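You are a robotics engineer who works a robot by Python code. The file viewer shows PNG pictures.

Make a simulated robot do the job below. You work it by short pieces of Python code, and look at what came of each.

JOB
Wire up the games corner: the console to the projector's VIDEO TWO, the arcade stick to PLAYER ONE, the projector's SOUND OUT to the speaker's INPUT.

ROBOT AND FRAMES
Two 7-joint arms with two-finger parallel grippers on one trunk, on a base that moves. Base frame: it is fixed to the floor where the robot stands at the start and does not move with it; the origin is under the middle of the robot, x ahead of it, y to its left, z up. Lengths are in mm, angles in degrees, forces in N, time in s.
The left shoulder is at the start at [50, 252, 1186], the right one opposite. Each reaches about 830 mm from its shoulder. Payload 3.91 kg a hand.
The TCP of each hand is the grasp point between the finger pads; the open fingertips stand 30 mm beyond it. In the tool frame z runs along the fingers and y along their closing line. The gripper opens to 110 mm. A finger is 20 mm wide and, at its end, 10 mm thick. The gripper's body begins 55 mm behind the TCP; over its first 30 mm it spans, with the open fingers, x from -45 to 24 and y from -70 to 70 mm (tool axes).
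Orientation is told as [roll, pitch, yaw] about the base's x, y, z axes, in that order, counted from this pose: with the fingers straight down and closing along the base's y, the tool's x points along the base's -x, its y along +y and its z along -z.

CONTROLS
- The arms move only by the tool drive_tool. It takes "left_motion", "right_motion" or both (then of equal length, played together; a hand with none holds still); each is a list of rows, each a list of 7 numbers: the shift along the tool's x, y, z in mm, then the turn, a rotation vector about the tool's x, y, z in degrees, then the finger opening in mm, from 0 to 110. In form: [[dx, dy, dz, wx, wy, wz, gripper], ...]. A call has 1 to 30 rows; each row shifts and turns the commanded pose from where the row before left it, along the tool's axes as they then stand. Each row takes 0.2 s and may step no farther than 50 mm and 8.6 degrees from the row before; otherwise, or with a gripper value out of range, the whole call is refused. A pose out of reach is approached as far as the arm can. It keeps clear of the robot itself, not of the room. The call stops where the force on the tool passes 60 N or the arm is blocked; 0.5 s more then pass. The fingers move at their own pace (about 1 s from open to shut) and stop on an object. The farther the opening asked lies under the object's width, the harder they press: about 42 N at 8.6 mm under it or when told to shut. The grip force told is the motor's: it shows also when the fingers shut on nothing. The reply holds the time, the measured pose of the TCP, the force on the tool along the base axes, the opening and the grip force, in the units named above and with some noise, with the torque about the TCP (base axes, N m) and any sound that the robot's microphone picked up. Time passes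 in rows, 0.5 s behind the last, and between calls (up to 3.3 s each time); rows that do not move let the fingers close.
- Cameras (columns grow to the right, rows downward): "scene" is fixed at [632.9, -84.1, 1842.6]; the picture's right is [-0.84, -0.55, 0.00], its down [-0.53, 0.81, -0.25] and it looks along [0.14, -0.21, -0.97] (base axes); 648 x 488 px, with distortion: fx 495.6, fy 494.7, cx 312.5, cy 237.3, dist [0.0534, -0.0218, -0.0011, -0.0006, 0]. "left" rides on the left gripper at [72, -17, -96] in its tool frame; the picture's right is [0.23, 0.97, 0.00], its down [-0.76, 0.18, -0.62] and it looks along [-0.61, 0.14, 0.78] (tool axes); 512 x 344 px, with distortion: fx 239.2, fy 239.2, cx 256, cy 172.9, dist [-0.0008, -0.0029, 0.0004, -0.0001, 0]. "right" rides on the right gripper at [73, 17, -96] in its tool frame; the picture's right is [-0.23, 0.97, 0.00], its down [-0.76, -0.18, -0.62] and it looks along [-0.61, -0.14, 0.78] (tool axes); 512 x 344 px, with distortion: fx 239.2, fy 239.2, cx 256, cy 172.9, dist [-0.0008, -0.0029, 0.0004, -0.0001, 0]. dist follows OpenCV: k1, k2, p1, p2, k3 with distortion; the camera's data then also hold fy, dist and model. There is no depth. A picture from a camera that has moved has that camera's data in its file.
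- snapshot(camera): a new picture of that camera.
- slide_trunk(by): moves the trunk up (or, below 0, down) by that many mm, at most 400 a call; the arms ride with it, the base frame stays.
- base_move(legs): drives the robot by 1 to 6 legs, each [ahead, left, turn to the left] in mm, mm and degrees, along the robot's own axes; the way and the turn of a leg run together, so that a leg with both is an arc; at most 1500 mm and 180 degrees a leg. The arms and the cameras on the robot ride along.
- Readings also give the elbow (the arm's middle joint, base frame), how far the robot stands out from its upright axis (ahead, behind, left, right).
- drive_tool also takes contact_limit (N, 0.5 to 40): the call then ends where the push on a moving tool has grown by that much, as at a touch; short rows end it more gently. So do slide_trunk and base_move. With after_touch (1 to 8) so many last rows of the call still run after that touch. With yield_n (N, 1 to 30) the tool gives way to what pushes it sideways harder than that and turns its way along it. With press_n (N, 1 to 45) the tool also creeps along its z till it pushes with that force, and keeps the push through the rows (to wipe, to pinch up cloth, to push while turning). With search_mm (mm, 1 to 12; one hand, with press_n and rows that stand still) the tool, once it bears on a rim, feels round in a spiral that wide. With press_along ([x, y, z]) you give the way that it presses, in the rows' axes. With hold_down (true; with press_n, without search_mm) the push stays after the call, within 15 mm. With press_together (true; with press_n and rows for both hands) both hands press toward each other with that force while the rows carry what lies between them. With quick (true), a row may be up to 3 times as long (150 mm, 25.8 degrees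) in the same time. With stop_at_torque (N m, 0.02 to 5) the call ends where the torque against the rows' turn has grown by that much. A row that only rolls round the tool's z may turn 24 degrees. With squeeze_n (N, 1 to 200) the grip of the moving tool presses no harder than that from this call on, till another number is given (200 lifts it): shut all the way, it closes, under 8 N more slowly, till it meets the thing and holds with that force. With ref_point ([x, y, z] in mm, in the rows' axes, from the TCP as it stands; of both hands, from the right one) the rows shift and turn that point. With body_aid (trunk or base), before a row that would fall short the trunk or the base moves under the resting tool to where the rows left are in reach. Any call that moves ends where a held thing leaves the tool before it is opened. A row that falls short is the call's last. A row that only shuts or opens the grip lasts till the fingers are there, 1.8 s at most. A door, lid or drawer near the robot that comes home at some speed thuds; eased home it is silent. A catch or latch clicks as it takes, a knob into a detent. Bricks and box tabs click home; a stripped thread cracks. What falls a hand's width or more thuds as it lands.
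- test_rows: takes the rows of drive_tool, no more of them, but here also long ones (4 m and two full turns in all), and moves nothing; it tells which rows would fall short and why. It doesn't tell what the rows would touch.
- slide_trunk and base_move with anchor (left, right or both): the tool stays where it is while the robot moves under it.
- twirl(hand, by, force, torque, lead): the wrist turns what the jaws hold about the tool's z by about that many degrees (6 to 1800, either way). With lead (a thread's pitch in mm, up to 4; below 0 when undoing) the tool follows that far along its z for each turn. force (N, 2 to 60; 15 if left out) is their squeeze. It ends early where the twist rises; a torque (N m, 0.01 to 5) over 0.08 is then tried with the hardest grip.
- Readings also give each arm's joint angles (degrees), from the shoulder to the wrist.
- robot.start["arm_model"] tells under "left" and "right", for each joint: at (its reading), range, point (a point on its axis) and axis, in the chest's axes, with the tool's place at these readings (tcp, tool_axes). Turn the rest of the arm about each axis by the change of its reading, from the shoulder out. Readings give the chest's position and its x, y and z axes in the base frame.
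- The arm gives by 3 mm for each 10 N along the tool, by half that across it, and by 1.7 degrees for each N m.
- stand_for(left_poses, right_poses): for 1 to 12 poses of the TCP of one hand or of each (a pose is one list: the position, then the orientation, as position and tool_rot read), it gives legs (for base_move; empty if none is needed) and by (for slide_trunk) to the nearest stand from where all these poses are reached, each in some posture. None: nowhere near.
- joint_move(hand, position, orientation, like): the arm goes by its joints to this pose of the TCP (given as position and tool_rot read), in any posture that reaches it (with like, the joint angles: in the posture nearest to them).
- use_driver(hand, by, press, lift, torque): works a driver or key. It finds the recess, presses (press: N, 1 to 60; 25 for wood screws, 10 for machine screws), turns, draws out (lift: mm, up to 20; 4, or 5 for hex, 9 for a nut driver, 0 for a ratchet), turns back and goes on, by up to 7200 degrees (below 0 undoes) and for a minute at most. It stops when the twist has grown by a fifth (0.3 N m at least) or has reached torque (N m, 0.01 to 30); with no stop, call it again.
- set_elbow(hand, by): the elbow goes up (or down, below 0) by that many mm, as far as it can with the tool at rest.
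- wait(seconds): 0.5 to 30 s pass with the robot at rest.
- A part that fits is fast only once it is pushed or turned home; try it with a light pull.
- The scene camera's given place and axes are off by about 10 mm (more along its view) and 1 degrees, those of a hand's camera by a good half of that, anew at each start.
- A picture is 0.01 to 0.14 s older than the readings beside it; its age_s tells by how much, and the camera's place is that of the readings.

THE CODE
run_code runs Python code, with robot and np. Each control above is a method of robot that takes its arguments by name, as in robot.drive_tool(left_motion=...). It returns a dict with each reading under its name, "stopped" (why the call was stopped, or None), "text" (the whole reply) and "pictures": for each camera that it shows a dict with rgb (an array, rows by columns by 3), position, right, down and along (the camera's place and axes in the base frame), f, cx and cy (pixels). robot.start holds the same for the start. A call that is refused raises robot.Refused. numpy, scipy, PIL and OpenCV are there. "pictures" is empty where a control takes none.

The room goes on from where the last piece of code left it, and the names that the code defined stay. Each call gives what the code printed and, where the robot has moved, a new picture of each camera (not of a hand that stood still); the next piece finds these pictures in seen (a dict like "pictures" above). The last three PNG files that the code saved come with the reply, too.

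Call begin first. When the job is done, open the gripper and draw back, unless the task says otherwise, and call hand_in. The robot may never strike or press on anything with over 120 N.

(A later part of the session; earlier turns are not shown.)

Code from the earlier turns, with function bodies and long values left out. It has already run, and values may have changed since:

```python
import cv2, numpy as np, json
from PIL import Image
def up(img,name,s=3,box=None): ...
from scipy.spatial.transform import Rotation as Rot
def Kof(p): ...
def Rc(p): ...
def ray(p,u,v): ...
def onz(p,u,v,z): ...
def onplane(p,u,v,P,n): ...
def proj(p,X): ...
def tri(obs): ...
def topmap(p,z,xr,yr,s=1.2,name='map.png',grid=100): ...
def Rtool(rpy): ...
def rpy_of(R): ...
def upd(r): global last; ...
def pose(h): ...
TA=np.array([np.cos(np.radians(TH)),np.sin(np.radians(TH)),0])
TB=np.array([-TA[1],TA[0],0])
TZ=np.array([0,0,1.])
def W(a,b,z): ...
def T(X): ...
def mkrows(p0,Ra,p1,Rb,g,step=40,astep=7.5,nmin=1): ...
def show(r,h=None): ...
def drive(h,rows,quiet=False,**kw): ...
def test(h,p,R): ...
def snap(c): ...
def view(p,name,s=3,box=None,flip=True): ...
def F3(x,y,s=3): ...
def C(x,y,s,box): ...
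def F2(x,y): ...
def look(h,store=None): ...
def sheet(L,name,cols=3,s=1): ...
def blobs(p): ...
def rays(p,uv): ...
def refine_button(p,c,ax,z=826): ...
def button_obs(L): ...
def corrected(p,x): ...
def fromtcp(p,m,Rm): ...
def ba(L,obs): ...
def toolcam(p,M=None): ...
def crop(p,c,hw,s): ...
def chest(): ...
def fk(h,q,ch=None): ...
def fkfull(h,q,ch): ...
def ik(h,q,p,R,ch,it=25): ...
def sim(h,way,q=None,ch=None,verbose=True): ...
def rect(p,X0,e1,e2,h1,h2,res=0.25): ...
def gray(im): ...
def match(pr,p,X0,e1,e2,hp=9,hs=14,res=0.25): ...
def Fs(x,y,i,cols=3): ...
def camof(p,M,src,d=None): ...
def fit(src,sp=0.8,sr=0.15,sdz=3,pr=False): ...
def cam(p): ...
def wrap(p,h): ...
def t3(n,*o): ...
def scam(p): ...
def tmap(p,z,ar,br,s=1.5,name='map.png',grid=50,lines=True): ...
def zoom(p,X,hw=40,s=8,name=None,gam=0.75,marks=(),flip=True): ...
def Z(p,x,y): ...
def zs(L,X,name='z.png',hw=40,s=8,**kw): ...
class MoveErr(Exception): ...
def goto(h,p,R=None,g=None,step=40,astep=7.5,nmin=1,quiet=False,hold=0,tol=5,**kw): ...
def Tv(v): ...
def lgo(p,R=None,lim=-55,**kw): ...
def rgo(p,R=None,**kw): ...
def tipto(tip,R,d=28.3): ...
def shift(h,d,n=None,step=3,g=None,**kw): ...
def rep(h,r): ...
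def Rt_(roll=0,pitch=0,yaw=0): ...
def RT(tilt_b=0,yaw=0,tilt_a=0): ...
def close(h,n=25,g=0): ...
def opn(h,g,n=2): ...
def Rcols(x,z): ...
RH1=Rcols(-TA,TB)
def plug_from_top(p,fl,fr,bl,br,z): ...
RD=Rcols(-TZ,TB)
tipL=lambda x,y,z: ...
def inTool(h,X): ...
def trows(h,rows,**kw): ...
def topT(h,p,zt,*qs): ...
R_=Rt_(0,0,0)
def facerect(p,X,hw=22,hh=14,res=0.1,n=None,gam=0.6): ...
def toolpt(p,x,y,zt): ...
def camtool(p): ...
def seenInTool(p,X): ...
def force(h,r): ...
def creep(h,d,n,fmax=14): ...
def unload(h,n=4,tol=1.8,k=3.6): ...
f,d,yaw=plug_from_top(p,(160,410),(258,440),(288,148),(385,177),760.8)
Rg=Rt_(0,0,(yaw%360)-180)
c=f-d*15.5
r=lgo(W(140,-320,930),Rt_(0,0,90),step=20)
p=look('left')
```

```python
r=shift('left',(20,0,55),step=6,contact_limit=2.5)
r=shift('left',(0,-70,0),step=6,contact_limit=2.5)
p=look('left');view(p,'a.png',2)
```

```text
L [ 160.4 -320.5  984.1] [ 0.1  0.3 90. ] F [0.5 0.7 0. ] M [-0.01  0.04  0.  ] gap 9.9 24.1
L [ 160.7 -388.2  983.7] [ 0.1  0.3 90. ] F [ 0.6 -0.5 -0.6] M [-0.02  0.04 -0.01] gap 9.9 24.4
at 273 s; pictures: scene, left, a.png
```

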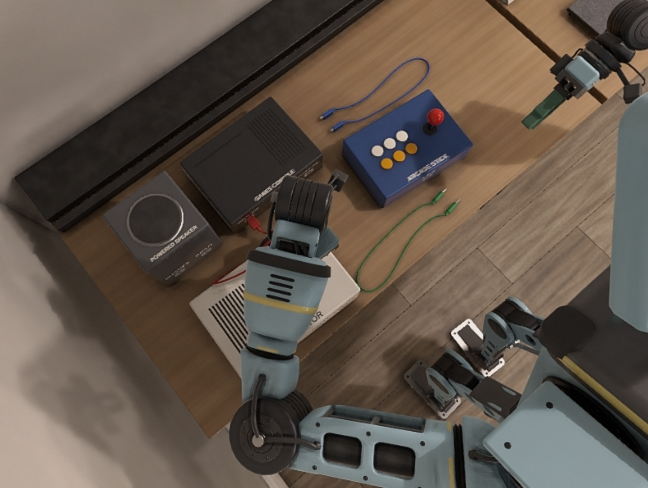

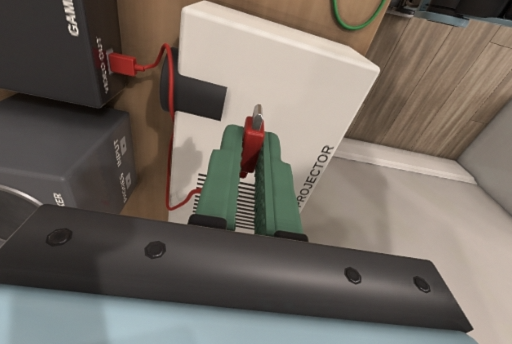

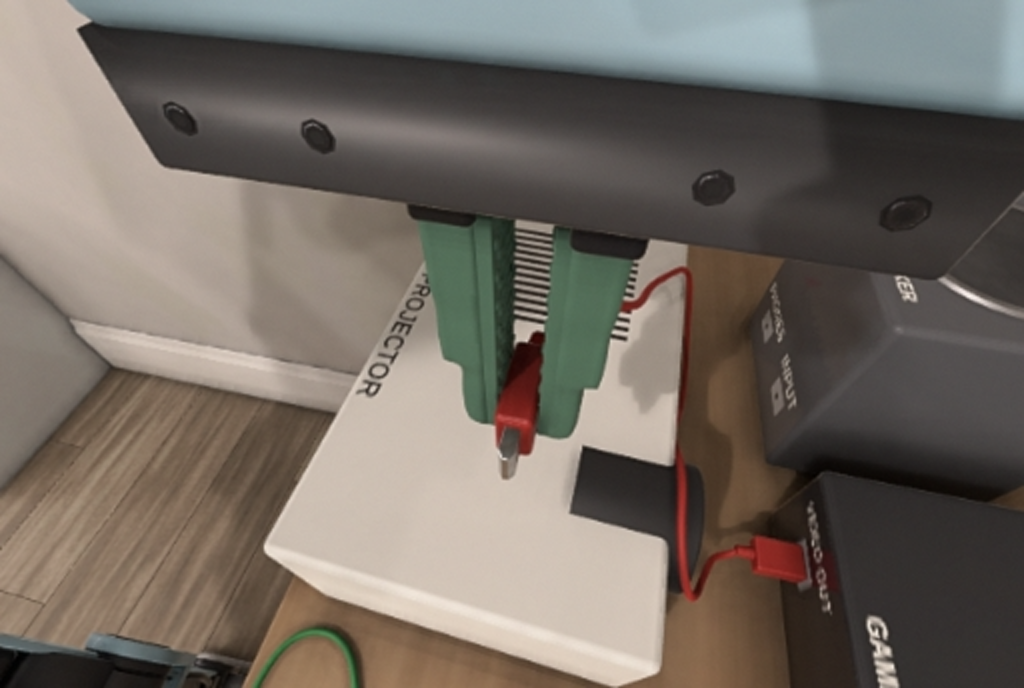

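```python
RL=Rt_(0,0,90)
r=lgo(W(150,-490,950),RL,step=12,contact_limit=3)
r=rgo(W(130,-750,1000),RT(0,0,70),g=20)
r=rgo(W(150,-670,980),RH1)
r=rgo(W(150,-610,950),RD)
r=rgo(W(150,-577,927),RD,step=15,hold=1)
pr=look('right');pl=look('left')
X=tipL(20,0,22)
Image.fromarray(np.hstack([zoom(pr,X,40,9,marks=[tipL(26,0,22)]),zoom(pl,X,40,9,marks=[tipL(26,0,16)])])).save('a.png')
```

```text
L [ 149.8 -491.4  949.6] [ 0.1  0.3 90. ] F [0.5 0.5 0.1] gap 9.9 elb [  -2. -232. 1072.] q [  86   34  -66  106   72 -104  155]
R [ 129.6 -751.  1000.7] [69.9 -0.1  0. ] F [ 0.1  1.  -0.8] gap 19.7 elb [ -110. -1109.   988.] q [ 55  43 -37 109 109 -60  36]
R [ 150.1 -668.6  979.1] [90.2  0.2 -0.1] F [1.  0.5 0.3] gap 19.7 elb [ -102. -1020.   926.] q [ 49  24 -35  96 116 -56  18]
R [ 150.9 -610.3  951.6] [-47.4 -89.7 137.4] F [-0.4 -0.2 -0.5] gap 19.7 elb [-114. -947.  898.] q [ 45  11 -30  90 103 -60 -72]
R [ 149.5 -576.   925.5] [ -8.4 -89.7  98.5] F [ 0.2 -0.9 -0.6] gap 19.7 elb [-115. -923.  894.] q [ 45   7 -32  85 101 -59 -77]
at 284 s; pictures: scene, right, left, a.png
```

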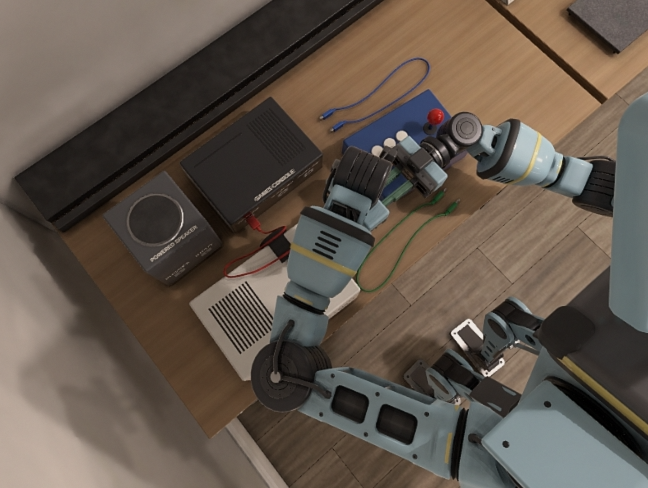

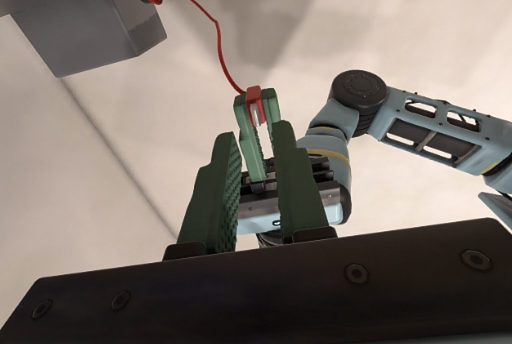

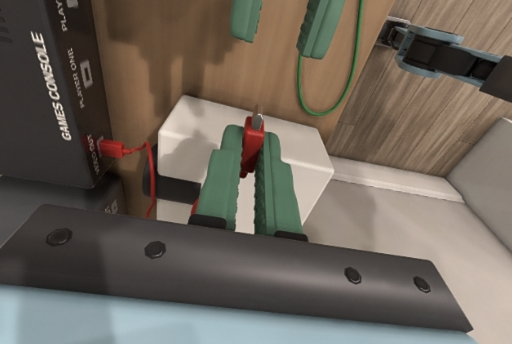

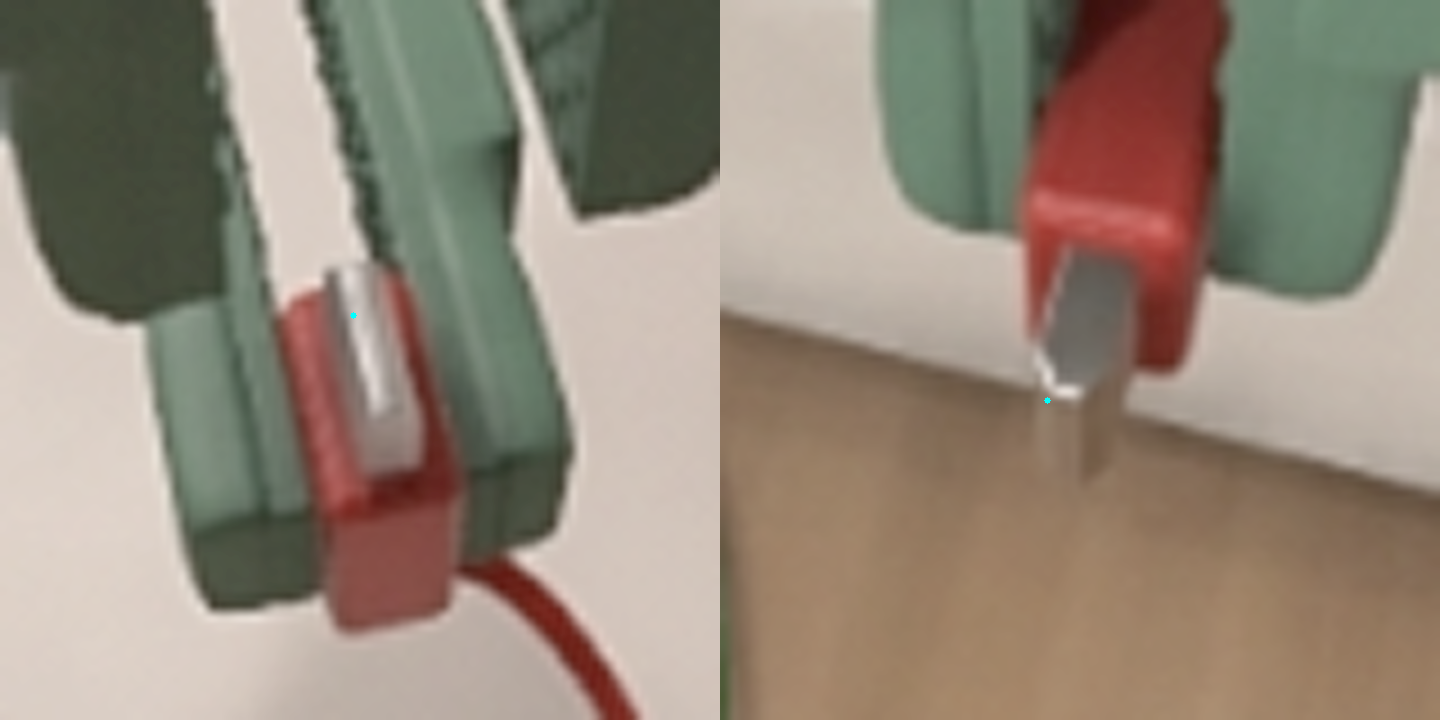

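```python
Xa=t3('corner +a top',Z(pr,402,272),Z(pl,1182,215));Xb=t3('tip top',Z(pr,350,265),Z(pl,1066,392));Xd=t3('corner -a top',Z(pr,280,308),Z(pl,1030,192))
Xc=onplane(*Z(pr,392,503),(Xa+Xd)/2,TB)
for X in (Xa,Xd,Xb,Xc): print(seenInTool(pl,X),seenInTool(pr,X))
c=(seenInTool(pr,(Xa+Xd)/2)+seenInTool(pr,Xc))/2;print(c)
adv=c[2]-31
r=trows('right',[[c[0]/2,c[1]/2,(adv-18)/2,0,0,0,14]]*2)
r=trows('right',[[0,0,2,0,0,0,14]]*9,contact_limit=3)
pr=look('right');pl=look('left')
X=pose('right')[0]+pose('right')[1][:,2]*30
zs([pr,pl],X,hw=40,s=9)
```

```text
corner +a top [ 155.1 -505.6  936.1] [0.4, 0.4]
tip top [ 150.3 -516.2  932.2] [0.0, 0.0]
corner -a top [ 145.3 -505.6  935.1] [0.2, 0.2]
[14.03 -4.82 13.54] [-10.67  -5.12  70.73]
[13.96  4.97 14.5 ] [-9.71  4.67 70.77]
[24.55  0.02 17.34] [-6.82 -0.31 60.21]
[13.99  0.09 32.34] [ 8.13 -0.2  70.84]
[-1.03 -0.21 70.8 ]
R [ 148.8 -556.2  926.1] [109.3 -89.6 -19.2] F [ 0.7 -0.4  0.1] M [-0.02  0.02  0.  ] gap 13.6 0.1
R [ 148.9 -537.4  926.8] [112.1 -89.6 -22.1] F [-0.2  0.2  1. ] M [-0.02 -0.02  0.02] gap 13.6 0.0
at 287 s; pictures: scene, right, z.png
```

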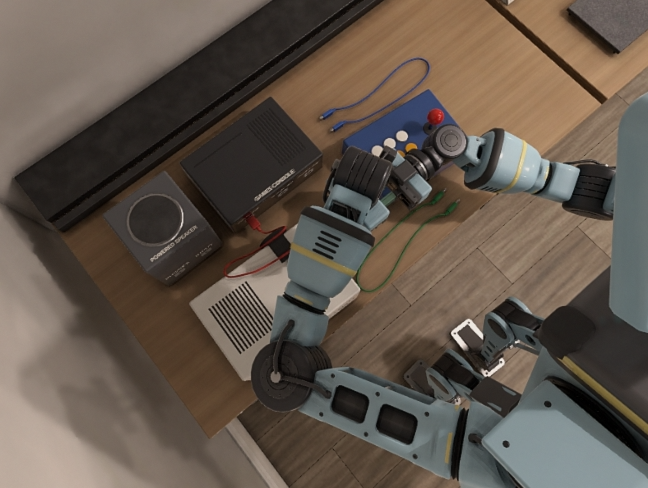

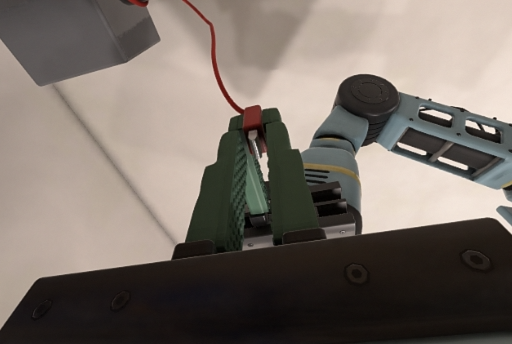

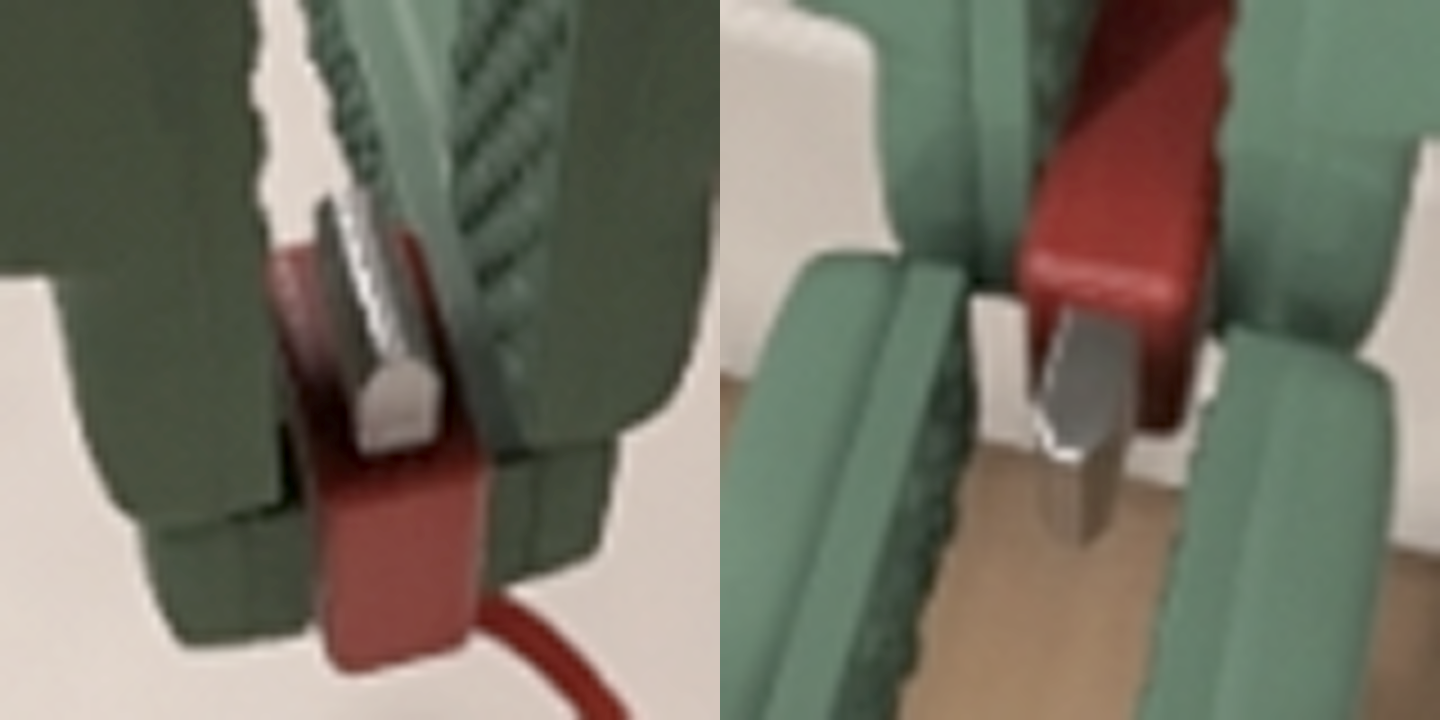

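```python
r=close('right',30)
r=opn('left',36,3)
r=shift('left',(0,0,45),step=10,contact_limit=4)
P_=pose('left')[0]
r=lgo(P_,Rt_(0,0,0));r=lgo(P_,Rt_(0,0,-90))
r=trows('right',[[0,0,0,0,0,7.5,0]]*12+[[0,0,0,0,0,0,0]])
Pr,Rr=pose('right');sh=Pr+Rr[:,2]*31
RL=Rt_(0,0,-90)
tgt=sh-RL@np.array([-16,0,22.])
r=lgo(tgt+[0,0,25],RL,step=10,hold=1)
pl=look('left');zoom(pl,sh+Rr[:,2]*10,45,8,'a.png');
```

```text
R [ 149.  -537.4  926.8] [113.3 -89.8 -23.4] F [ 0.1 -0.2  0. ] M [-0.   -0.03 -0.01] gap 3.4 25.6
L [ 149.4 -491.6  949.4] [-0.2 -0.2 89.9] F [-0.2  0.1  0.1] M [-0.01 -0.    0.03] gap 36.3 0.0
L [ 150.2 -491.   996.7] [-0.2 -0.2 90. ] F [-0.4 -0.5  0.5] M [-0.02  0.    0.02] gap 36.3 0.1
L [ 150.9 -491.2  995.1] [-0.2  0.  -0.1] F [ 0.7 -1.   0.2] gap 36.3 elb [   8. -220. 1138.] q [ 100   36  -76  106   83 -100   68]
L [ 149.5 -491.3  997. ] [ -0.3  -0.1 -89.8] F [-0.7 -0.6  0.5] gap 36.3 elb [   9. -220. 1146.] q [101  37 -78 106  84 -98 -22]
R [ 148.9 -537.5  926.7] [90.1  0.3  0.3] F [0.3 0.8 0.2] M [-0.01 -0.    0.01] gap 3.4 26.0
L [ 148.  -489.4  971.5] [  0.1   0.4 -90.1] F [-0.4 -0.1  0.7] gap 36.3 elb [   8. -217. 1138.] q [100  37 -80 106  82 -96 -22]
at 301 s; pictures: scene, right, left, a.png
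```

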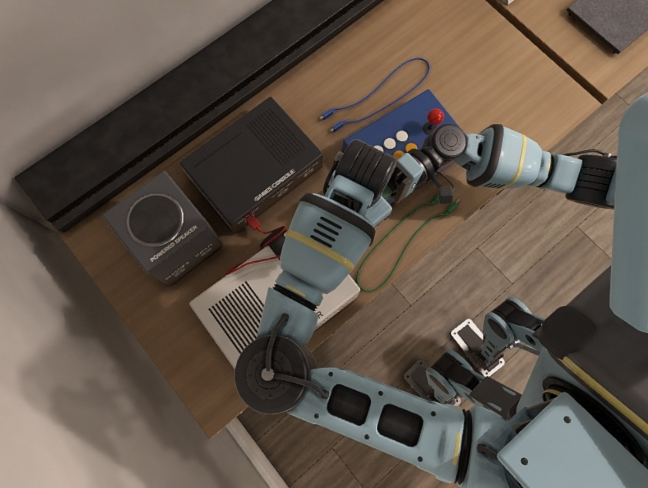

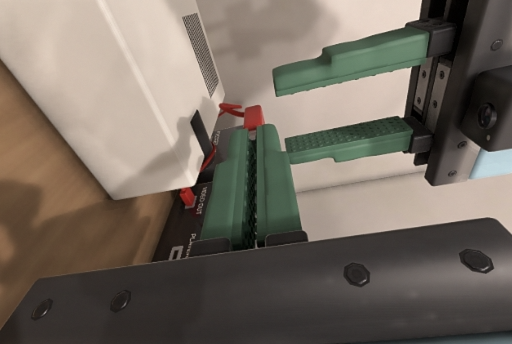

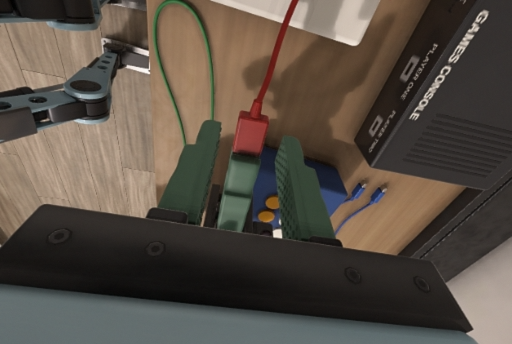

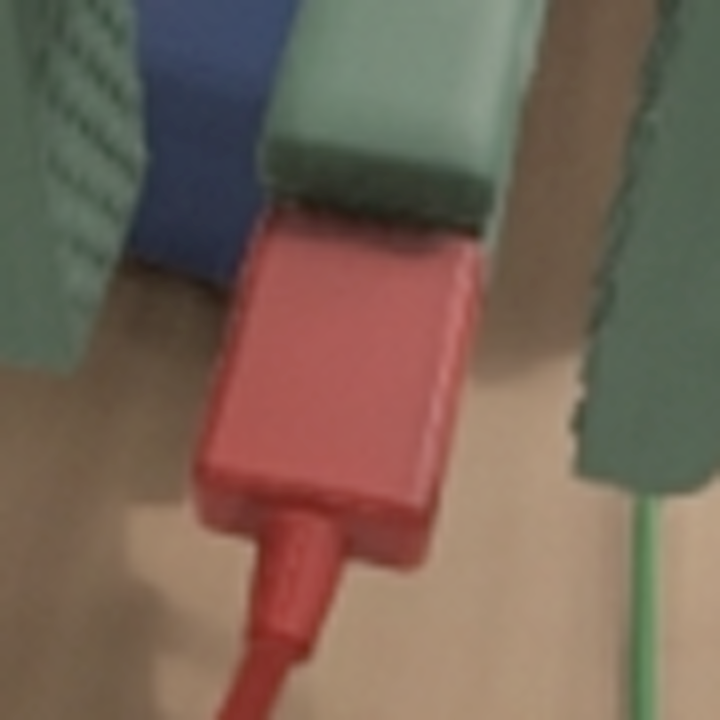

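```python
zt=inTool('left',sh)[2]-5.1;print(zt)
o=topT('left',pl,zt,(266,208),(483,235),(197,468),(440,503))
yc=o[:,1].mean();xs=o[2:,0].mean()-26;print(yc,xs)
dz=zt+5.1-22
r=trows('left',[[(xs+16)/5,yc/5,dz/5,0,0,0,36]]*5+[[0,0,0,0,0,0,36]],contact_limit=3)
r=close('left',45);rep('right',r)
r=opn('right',16,2)
r=trows('right',[[0,0,-10,0,0,0,16]]*3+[[0,0,0,0,0,0,50]]*2)
pr=look('right');pl=look('left')
zs([pr,pl],tipL(-15,0,20),hw=45,s=8)
```

```text
39.527249327213305
[[-16.9, 10.7, 39.5], [-18.4, -8.1, 39.5], [8.5, 10.1, 39.5], [7.0, -9.1, 39.5]]
0.9072588235813268 -18.225185006714412
L [ 150.1 -491.4  950.1] [  0.1   0.4 -90.1] F [ 0.1  0.6 -0.1] M [-0.    0.01  0.  ] gap 36.3 0.1
L [ 150.1 -492.4  949.2] [  0.1   0.4 -90.1] F [-0.5  0.1  0. ] M [0.   0.03 0.  ] gap 18.7 41.9
R [ 149.1 -537.5  926.6] [90.   0.1  0.1] F [0.6 0.  0. ] M [-0.03 -0.02  0.  ] gap 3.4 26.2
R [ 149.  -537.5  926.9] [90.   0.1  0.1] F [ 0.3 -0.  -0.2] M [ 0.03  0.03 -0.01] gap 16.6 0.0
R [ 149.  -568.2  926.8] [89.9  0.1  0.1] F [0.2 0.3 0.1] M [-0.   -0.02  0.01] gap 50.4 0.1
at 306 s; pictures: scene, right, left, z.png
```

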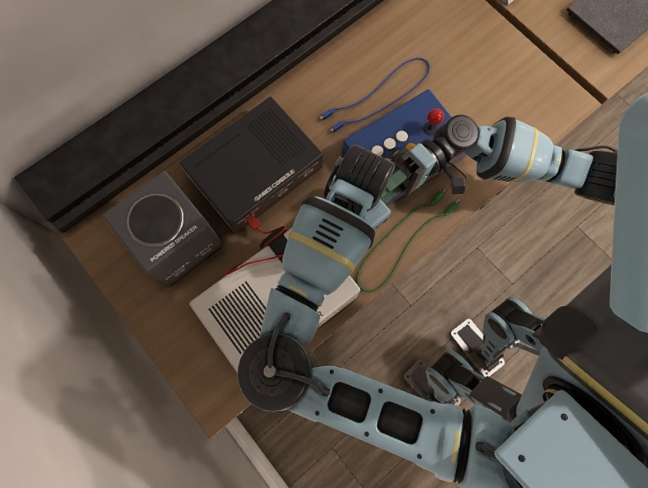

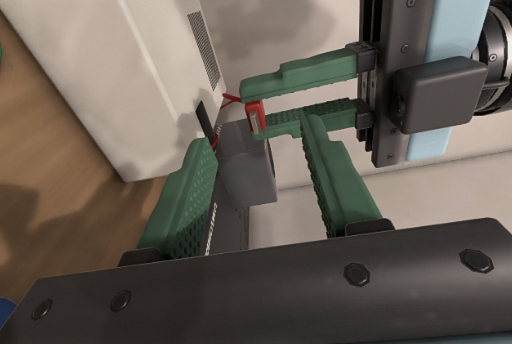

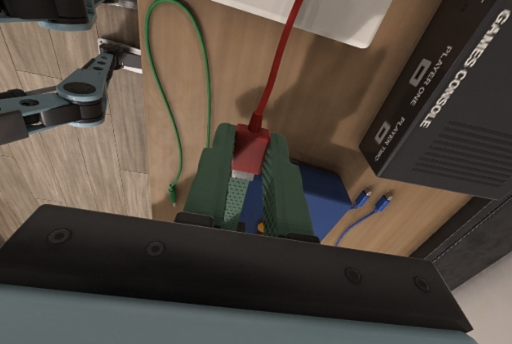

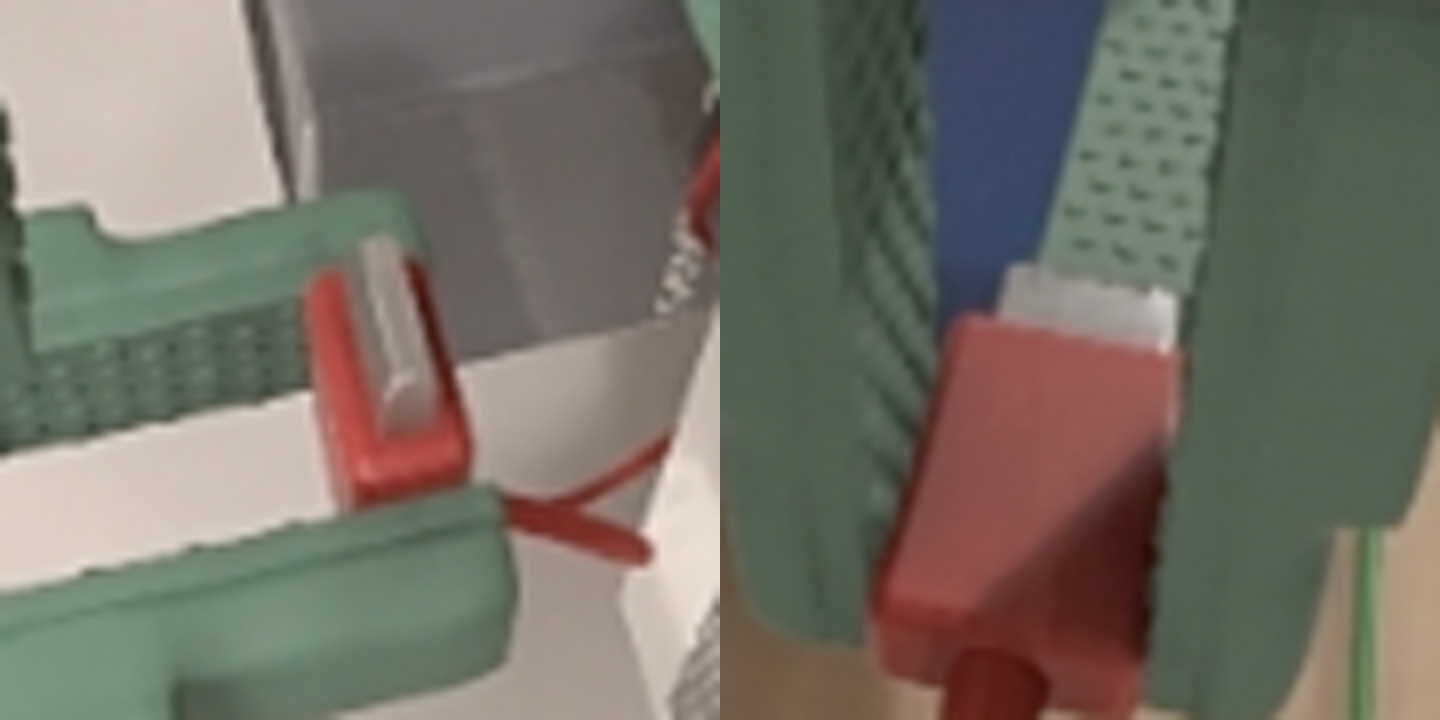

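```python
for n,u,v in [('shoulder +a top',(305,280),(956,313)),('tip +a',(380,235),(1012,264)),('tip -a',(410,372),(1176,290))]:
    X=t3(n,Z(pr,*u),Z(pl,*v));print('   ',seenInTool(pl,X))
TIP=np.array([-25.8,-0.1,23.3])
r=rgo(W(120,-680,985),RH1,g=50)
r=rgo(W(100,-830,1000),RT(0,0,50))
r=lgo(W(120,-490,920),Rt_(0,0,-60),step=12,contact_limit=3)
r=upd(robot.base_move(legs=[[-100,0,0]],contact_limit=3));print(T(list(r['robot x, y, heading'][:2])+[0]),T(r['left_elbow']),T(r['left_position']),r['stopped'])
r=lgo(W(0,-450,880),Rt_(0,0,0),step=12,contact_limit=3)
p=look('left');view(p,'a.png',2)
```

```text
shoulder +a top [ 159.6 -506.2  932.1] [0.5, 0.5]
    [-13.76   8.89  17.31]
tip +a [ 157.1 -516.6  926.2] [0.9, 0.9]
    [-24.19   6.42  23.22]
tip -a [ 143.9 -517.1  926.5] [0.4, 0.4]
    [-24.72  -6.83  22.94]
R [ 119.8 -679.   985.2] [89.9  0.1  0.1] F [-1.3  0.   0.1] gap 50.4 elb [ -133. -1032.   915.] q [ 43  26 -31 104 113 -56  22]
R [ 101.3 -831.9  998.6] [50.  -0.1 -0.2] F [-0.2 -0.3 -0.4] gap 50.4 elb [ -132. -1162.  1033.] q [ 56  55 -33 117 103 -73  44]
L [ 118.7 -491.4  921.4] [  0.1   0.1 -60.2] F [0.1 0.8 0. ] gap 18.7 elb [  -7. -210. 1108.] q [ 93  39 -82 112  76 -92  11]
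[-422.01 -644.27    0.  ] [-105.64 -208.58 1107.  ] [  19.7  -490.18  921.6 ] None
L [   0.7 -451.   880.2] [ 0.1  0.  -0.1] F [-0.7 -0.8 -0.6] gap 18.7 elb [-144. -178. 1081.] q [ 84  46 -78 115  70 -90  68]
at 316 s; pictures: scene, right, left, a.png
```

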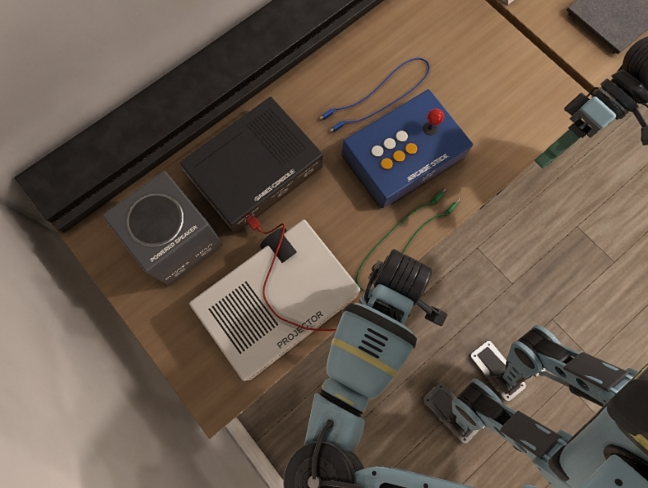

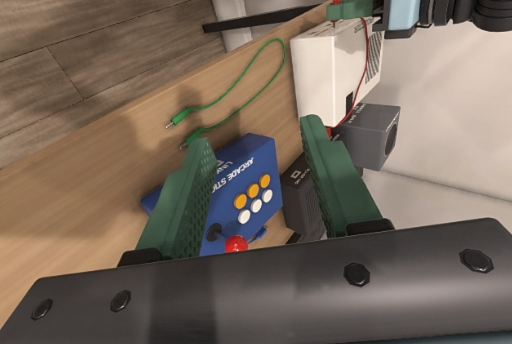

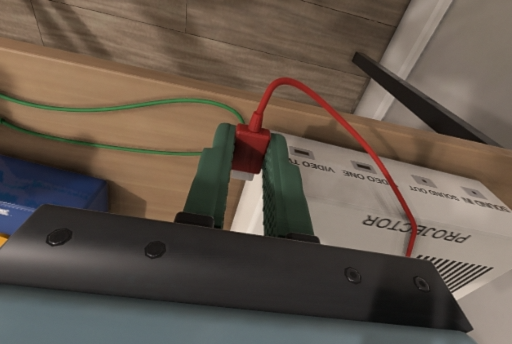

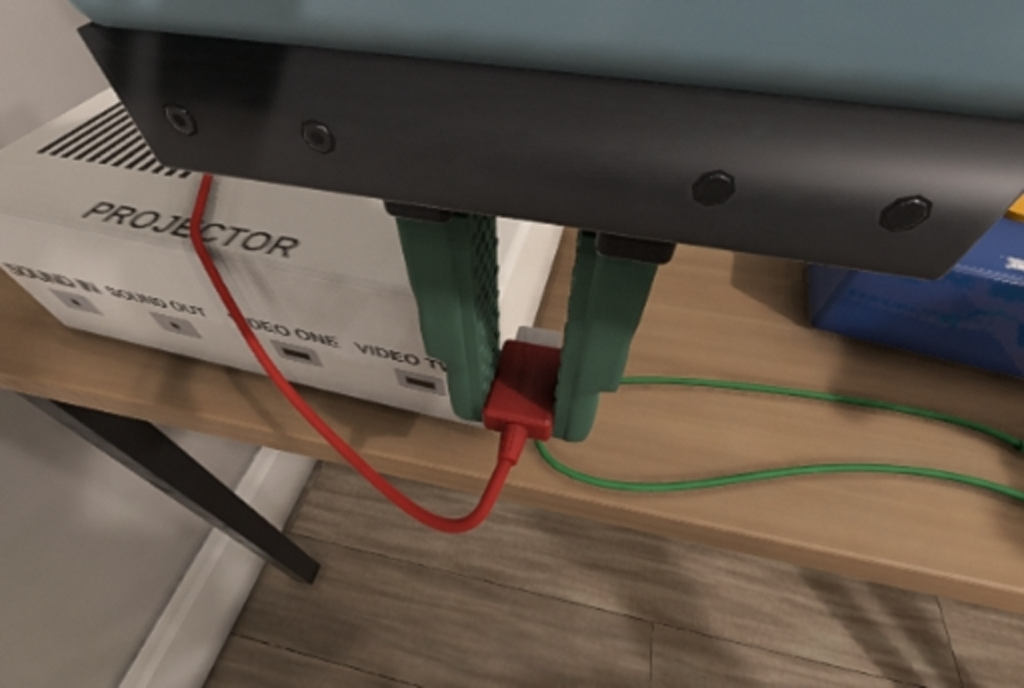

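```python
TIP=np.array([-25.3,-0.1,23.0])
L=[p]
r=lgo(W(-5,-450,815),R_,step=12,contact_limit=4,hold=1);look('left',L)
r=lgo(W(-5,-340,815),R_,step=15,contact_limit=4,hold=1);look('left',L)
r=lgo(W(0,-396,801),R_,step=12,contact_limit=4,hold=1);look('left',L)
Image.fromarray(np.vstack([np.hstack([facerect(p,W(a,b,778),hw=19) for p in L]) for a,b in ((42,-397),(44,-328),(46,-255))])).save('b.png')
```

```text
L [  -5.6 -449.5  815.6] [-0.1  0.   0.2] F [-0.2 -0.5  0.4] gap 18.7 elb [-152. -183. 1051.] q [ 78  44 -81 111  62 -84  66]
L [  -3.8 -340.5  814.9] [-0.1 -0.1  0.3] F [0.7 0.2 0.2] gap 18.7 elb [-208. -121. 1080.] q [ 76  60 -80 111  66 -78  52]
L [  -0.9 -395.2  800.2] [ 0.   0.1 -0.3] F [ 0.1  0.2 -0.5] gap 18.7 elb [-179. -154. 1061.] q [ 77  51 -82 109  63 -79  59]
at 327 s; pictures: scene, left, b.png
```

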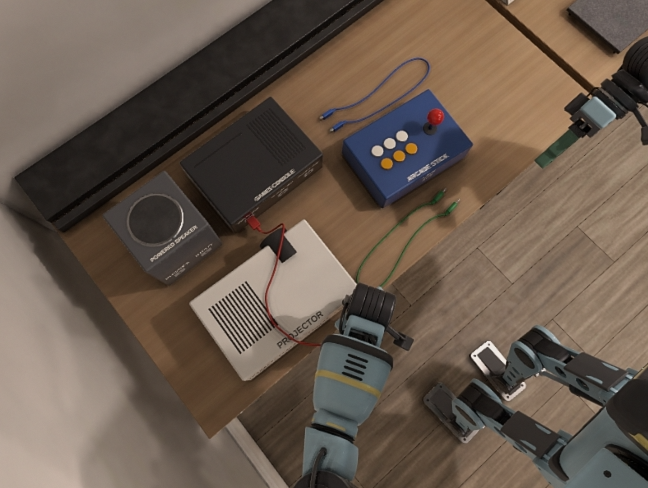

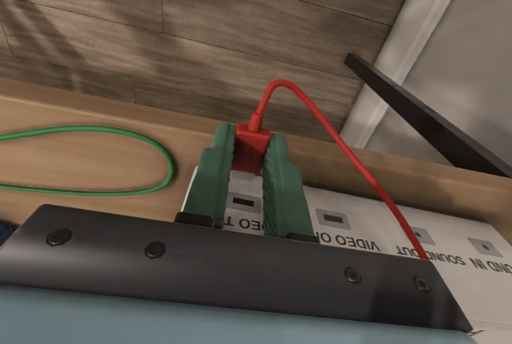

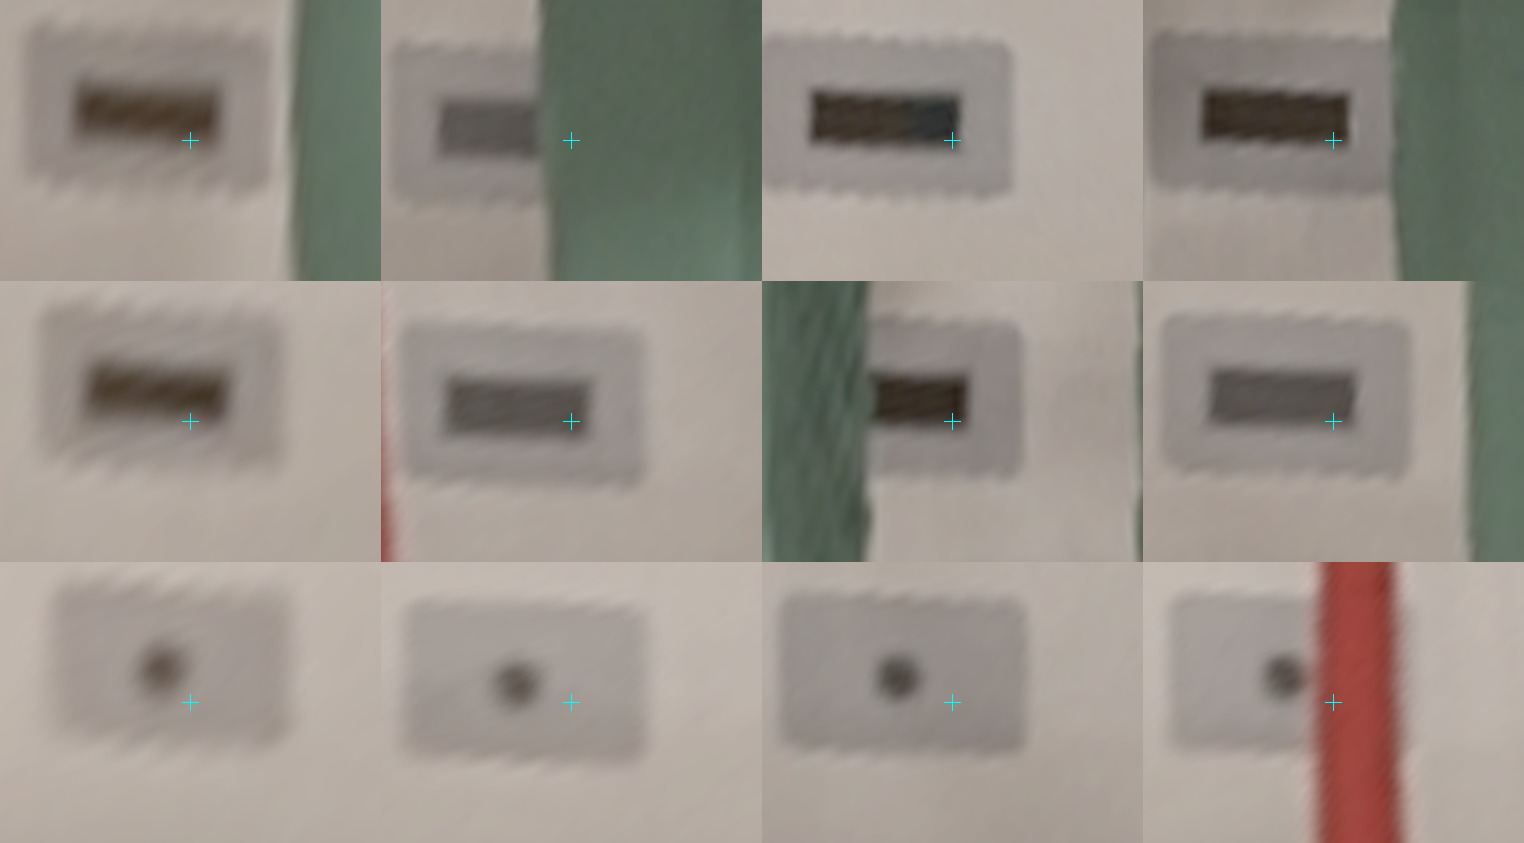

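```python
def FR(p,X,x,y,hw=22,hh=14,res=0.1,n=None):
    n=TA if n is None else n
    w=int(round(2*hw/res))+1;h=int(round(2*hh/res))+1
    Y=X+np.cross(n,TZ)*((x%w)*res-hw)-TZ*((y%h)*res-hh);q=cam(p);return (q,*proj(q,Y))
X0=W(42,-397,778);X1=W(44,-328,778);X2=W(46,-255,778)
V2=t3('V2',FR(L[0],X0,147,114,19),FR(L[2],X0,885,118,19),FR(L[3],X0,1276,118,19),FR(L[1],X0,512,129,19))
V1=t3('V1',FR(L[0],X1,157,395,19),FR(L[1],X1,517,408,19),FR(L[3],X1,1283,398,19),FR(L[2],X1,895,400,19))
SO=t3('SO',FR(L[0],X2,162,669,19),FR(L[1],X2,516,685,19),FR(L[2],X2,898,678,19),FR(L[3],X2,1284,677,19))
yawP=-1.6;NP=Rot.from_euler('z',yawP,degrees=True).apply(TA);R_=Rt_(0,0,yawP)
r=lgo(pose('left')[0],R_,hold=1);p=look('left')
zoom(p,V2,28,14,'a.png',gam=0.7,marks=[V2]);
```

```text
V2 [  43.6 -391.   778.1] [0.7, 0.3, 0.4, 0.8]
V1 [  45.3 -322.1  778.5] [0.9, 0.7, 0.4, 0.2]
SO [  47.1 -248.9  779.2] [0.9, 0.6, 0.2, 0.3]
L [  -1.2 -396.9  799.6] [ 0.1  0.1 -1.6] F [-0.5  0.6 -0.4] gap 18.7 elb [-179. -154. 1061.] q [ 77  51 -82 109  63 -79  58]
at 327 s; pictures: scene, a.png
```

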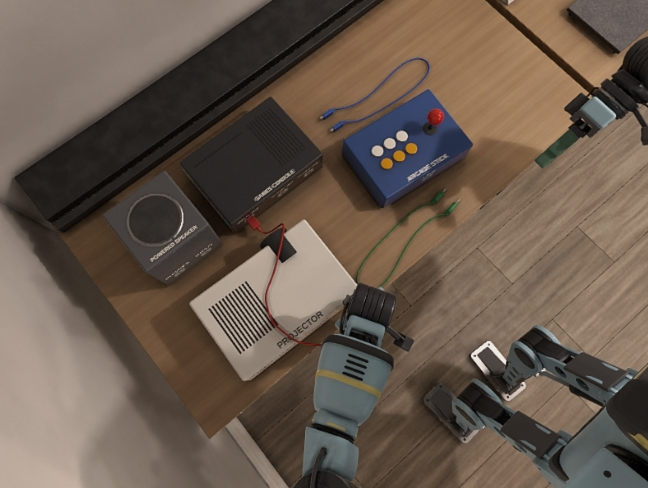

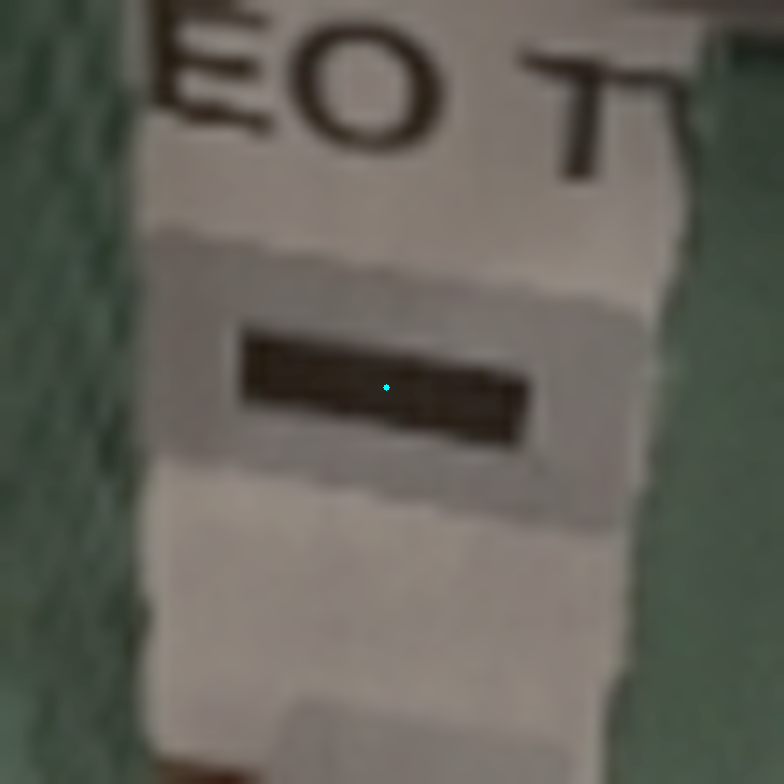

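```python
d=seenInTool(p,onplane(*Z(p,384,386),V2,NP))-TIP;print(d)
r=trows('left',[[(d[0]+4)/4,d[1]/4,(d[2]-0.3)/4,0,0,0,0]]*4+[[0]*7],contact_limit=3)
p=look('left');zoom(p,tipL(*TIP),28,14,'a.png',gam=0.6,marks=[tipL(*TIP)]);
```

```text
[-19.32   6.75  -1.74]
L [  14.6 -389.2  800.8] [ 0.1  0.  -1.6] F [-0.3  0.2  0.5] M [0.02 0.01 0.  ] gap 18.7 42.1
at 329 s; pictures: scene, left, a.png
```

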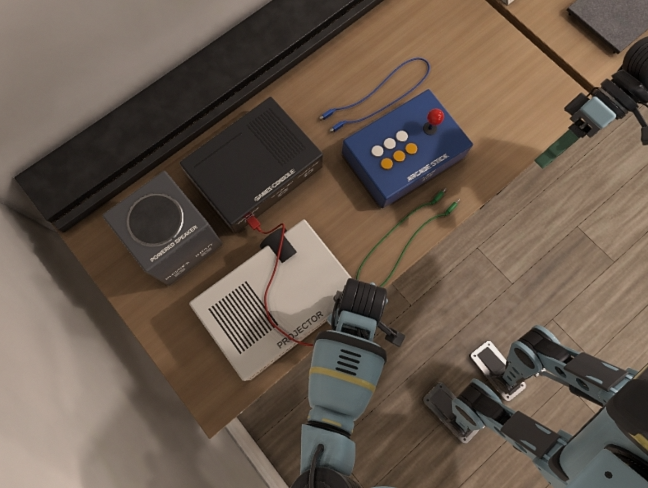

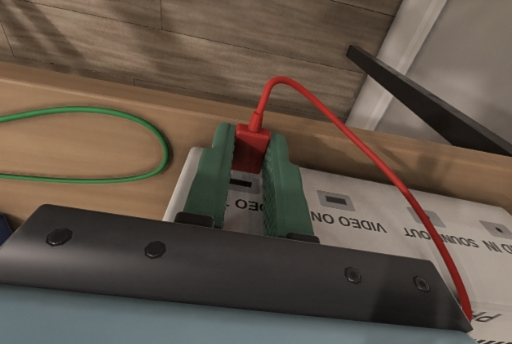

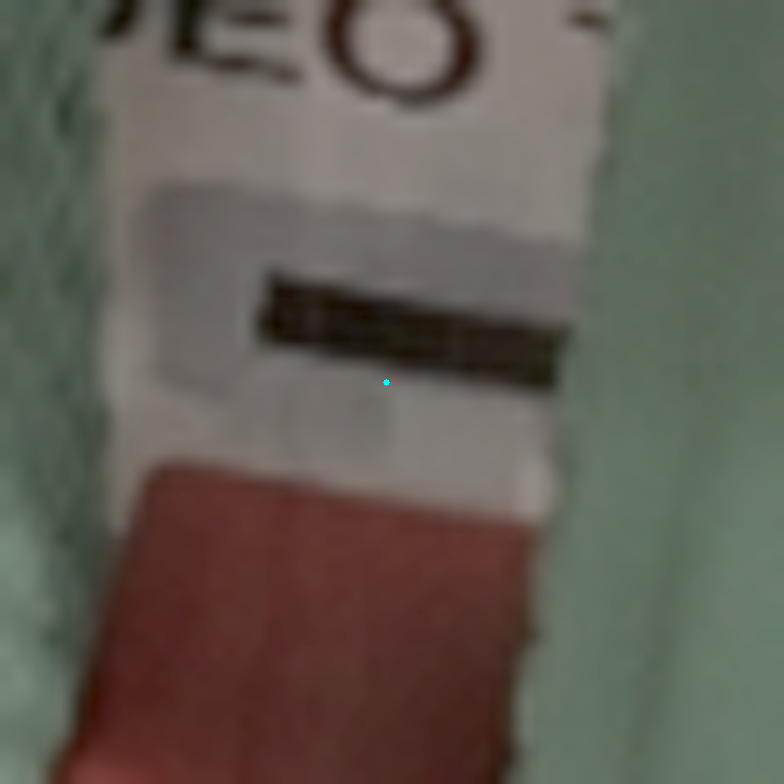

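```python
e=seenInTool(p,onplane(*Z(p,263,307),V2,NP));print('slot left edge',e)
dy=e[1]-7.4-TIP[1];print(dy)
r=trows('left',[[0,dy,0,0,0,0,0],[0]*7])
r=trows('left',[[-1,0,0,0,0,0,0]]*12,contact_limit=4)
r=creep('left',Tv(NP)*1.2,12,12.5)
p=look('left');zoom(p,tipL(*TIP),28,14,'a.png',gam=0.6,marks=[tipL(*TIP)]);
```

```text
slot left edge [-28.77   7.22  23.43]
-0.08419120919649856
L [  14.5 -389.   800.8] [ 0.1  0.  -1.6] F [-0.2 -0.8  0.6] M [-0.02  0.03  0.03] gap 18.7 41.9
L [  22.3 -391.   801.8] [ 0.1  0.5 -1.6] F [-1.1  1.   0.8] M [-0.02  0.01  0.01] gap 18.7 42.4 stopped in row 11 (left hand): the force on the tool changed by as much as was asked; the commanded pose now lies on the row's line, as far along as the tool got
L [  22.1 -391.   801.6] [ 0.2  0.  -1.7] F [-2.9 -0.4 -0.2] M [ 0.01  0.12 -0.05] gap 18.7 42.2
L [  22.4 -391.   801.7] [ 0.2  0.2 -1.6] F [-5.5 -0.6 -0.1] M [ 0.    0.13 -0.01] gap 18.7 42.8
L [  23.4 -389.5  802.1] [ 0.2  0.2 -1.6] F [-5.9 -0.2 -0. ] M [-0.    0.15 -0.02] gap 18.7 41.8
L [  23.5 -389.6  802.1] [ 0.2  0.3 -1.6] F [-7.3  0.2 -0.1] M [0.01 0.17 0.  ] gap 18.7 42.0
L [  23.7 -390.6  800.7] [ 0.2  0.4 -1.6] F [-9.1  0.5  0. ] M [-0.    0.21  0.04] gap 18.7 41.5
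L [  24.  -390.6  800.7] [ 0.2  0.5 -1.6] F [-10.1   0.4   0.4] M [-0.01  0.26 -0.02] gap 18.7 41.6
L [  24.6 -389.3  802.1] [ 0.2  0.6 -1.6] F [-12.   -0.1   0.3] M [0.   0.23 0.01] gap 18.7 41.7
L [  25.2 -390.3  800.2] [ 0.2  0.5 -1.6] F [-8.7  0.1 -0.1] M [ 0.01  0.22 -0.02] gap 18.7 41.9
L [  27.7 -389.5  800.2] [ 0.1  0.5 -1.7] F [-8.7 -1.1 -0.1] M [-0.03  0.23 -0.01] gap 18.7 42.2 heard: snap
L [  28.1 -389.5  800.2] [ 0.3  0.5 -1.5] F [-9.6  0.3  0.2] M [0.01 0.23 0.  ] gap 18.7 41.4
L [  28.2 -389.4  800.2] [ 0.1  0.7 -1.7] F [-13.1   0.8   0.8] M [0.04 0.32 0.  ] gap 18.7 41.9
at 339 s; pictures: scene, left, a.png
```

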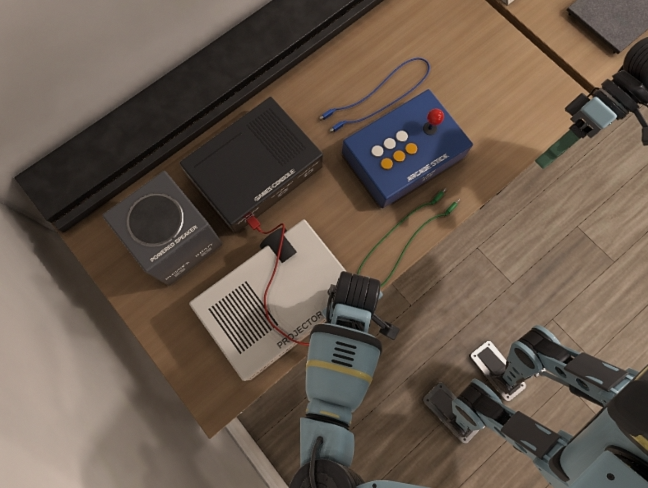

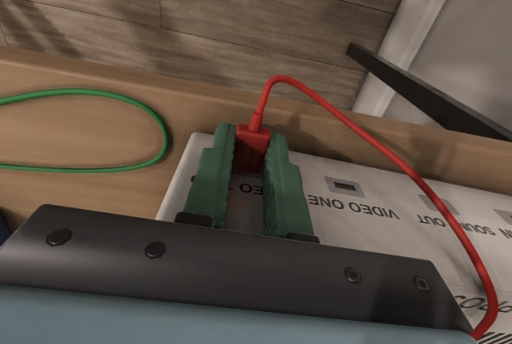

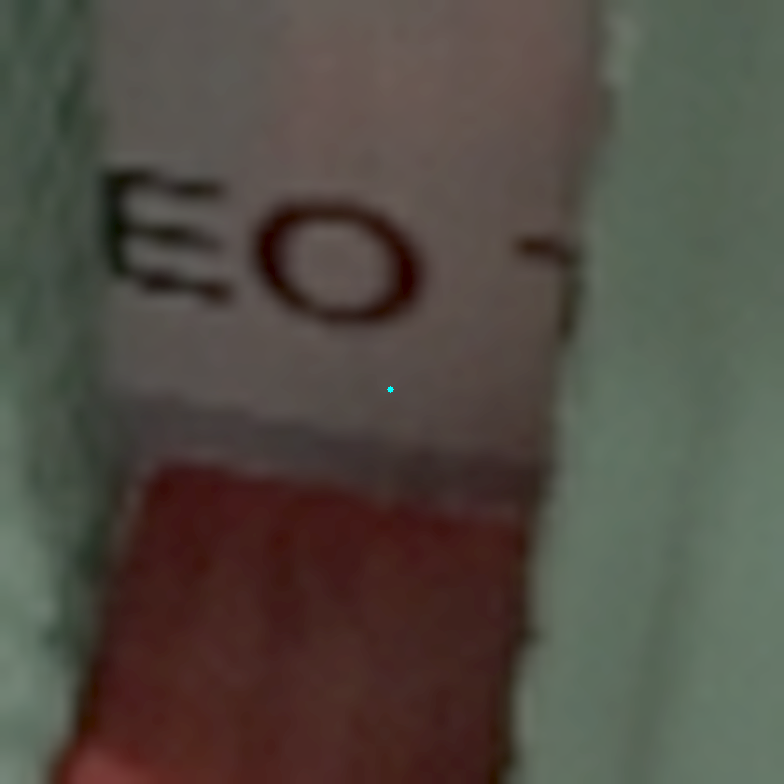

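```python
r=creep('left',Tv(NP)*0.7,1,12.5)
r=unload('left')
r=opn('left',32,3)
r=shift('left',(0,0,50),step=8,contact_limit=4)
r=lgo(W(20,-410,880),Rt_(0,-8,0),g=90,step=15,hold=1)
p=look('left');view(p,'a.png',2);zoom(p,W(30,-391,778),40,8,'b.png',gam=0.6);
```

```text
L [  28.2 -389.4  800.2] [ 0.1  0.7 -1.7] F [-13.4   1.    0.9] M [ 0.01  0.27 -0.01] gap 18.7 41.7
L [  28.2 -389.5  800.2] [ 0.1  0.7 -1.7] F [-13.1   0.6   0.7] M [ 0.03  0.27 -0.06] gap 18.7 41.8
L [  28.1 -389.5  800.1] [ 0.1  0.4 -1.7] F [-7.8  0.1 -0. ] M [ 0.    0.2  -0.04] gap 18.7 41.6
L [  28.  -389.5  800. ] [ 0.1  0.  -1.6] F [-2.9 -1.   0.2] M [ 0.05  0.14 -0.07] gap 18.7 41.9
L [  28.  -389.5  800. ] [ 0.1 -0.1 -1.6] F [-1.8  0.6 -0.4] M [-0.01  0.14 -0.04] gap 18.7 42.1
L [  27.9 -389.5  800. ] [ 0.2 -0.1 -1.7] F [-0.2  0.3  0.3] M [-0.01  0.12 -0.06] gap 18.7 41.7
L [  27.2 -388.6  801.3] [ 0.2  0.  -1.7] F [ 0.2 -0.1 -0.6] M [ 0.02 -0.01 -0.01] gap 31.9 0.0
L [  29.1 -389.4  852.7] [ 0.1  0.  -1.7] F [-0.1  0.4  0. ] M [-0.04 -0.    0.04] gap 31.9 0.0
L [  19.3 -410.4  879.2] [-0.1 -8.1  0. ] F [-0.4 -1.2  0.7] gap 89.8 elb [-173. -147. 1086.] q [ 82  52 -77 118  62 -85  64]
at 350 s; pictures: scene, left, a.png, b.png
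```

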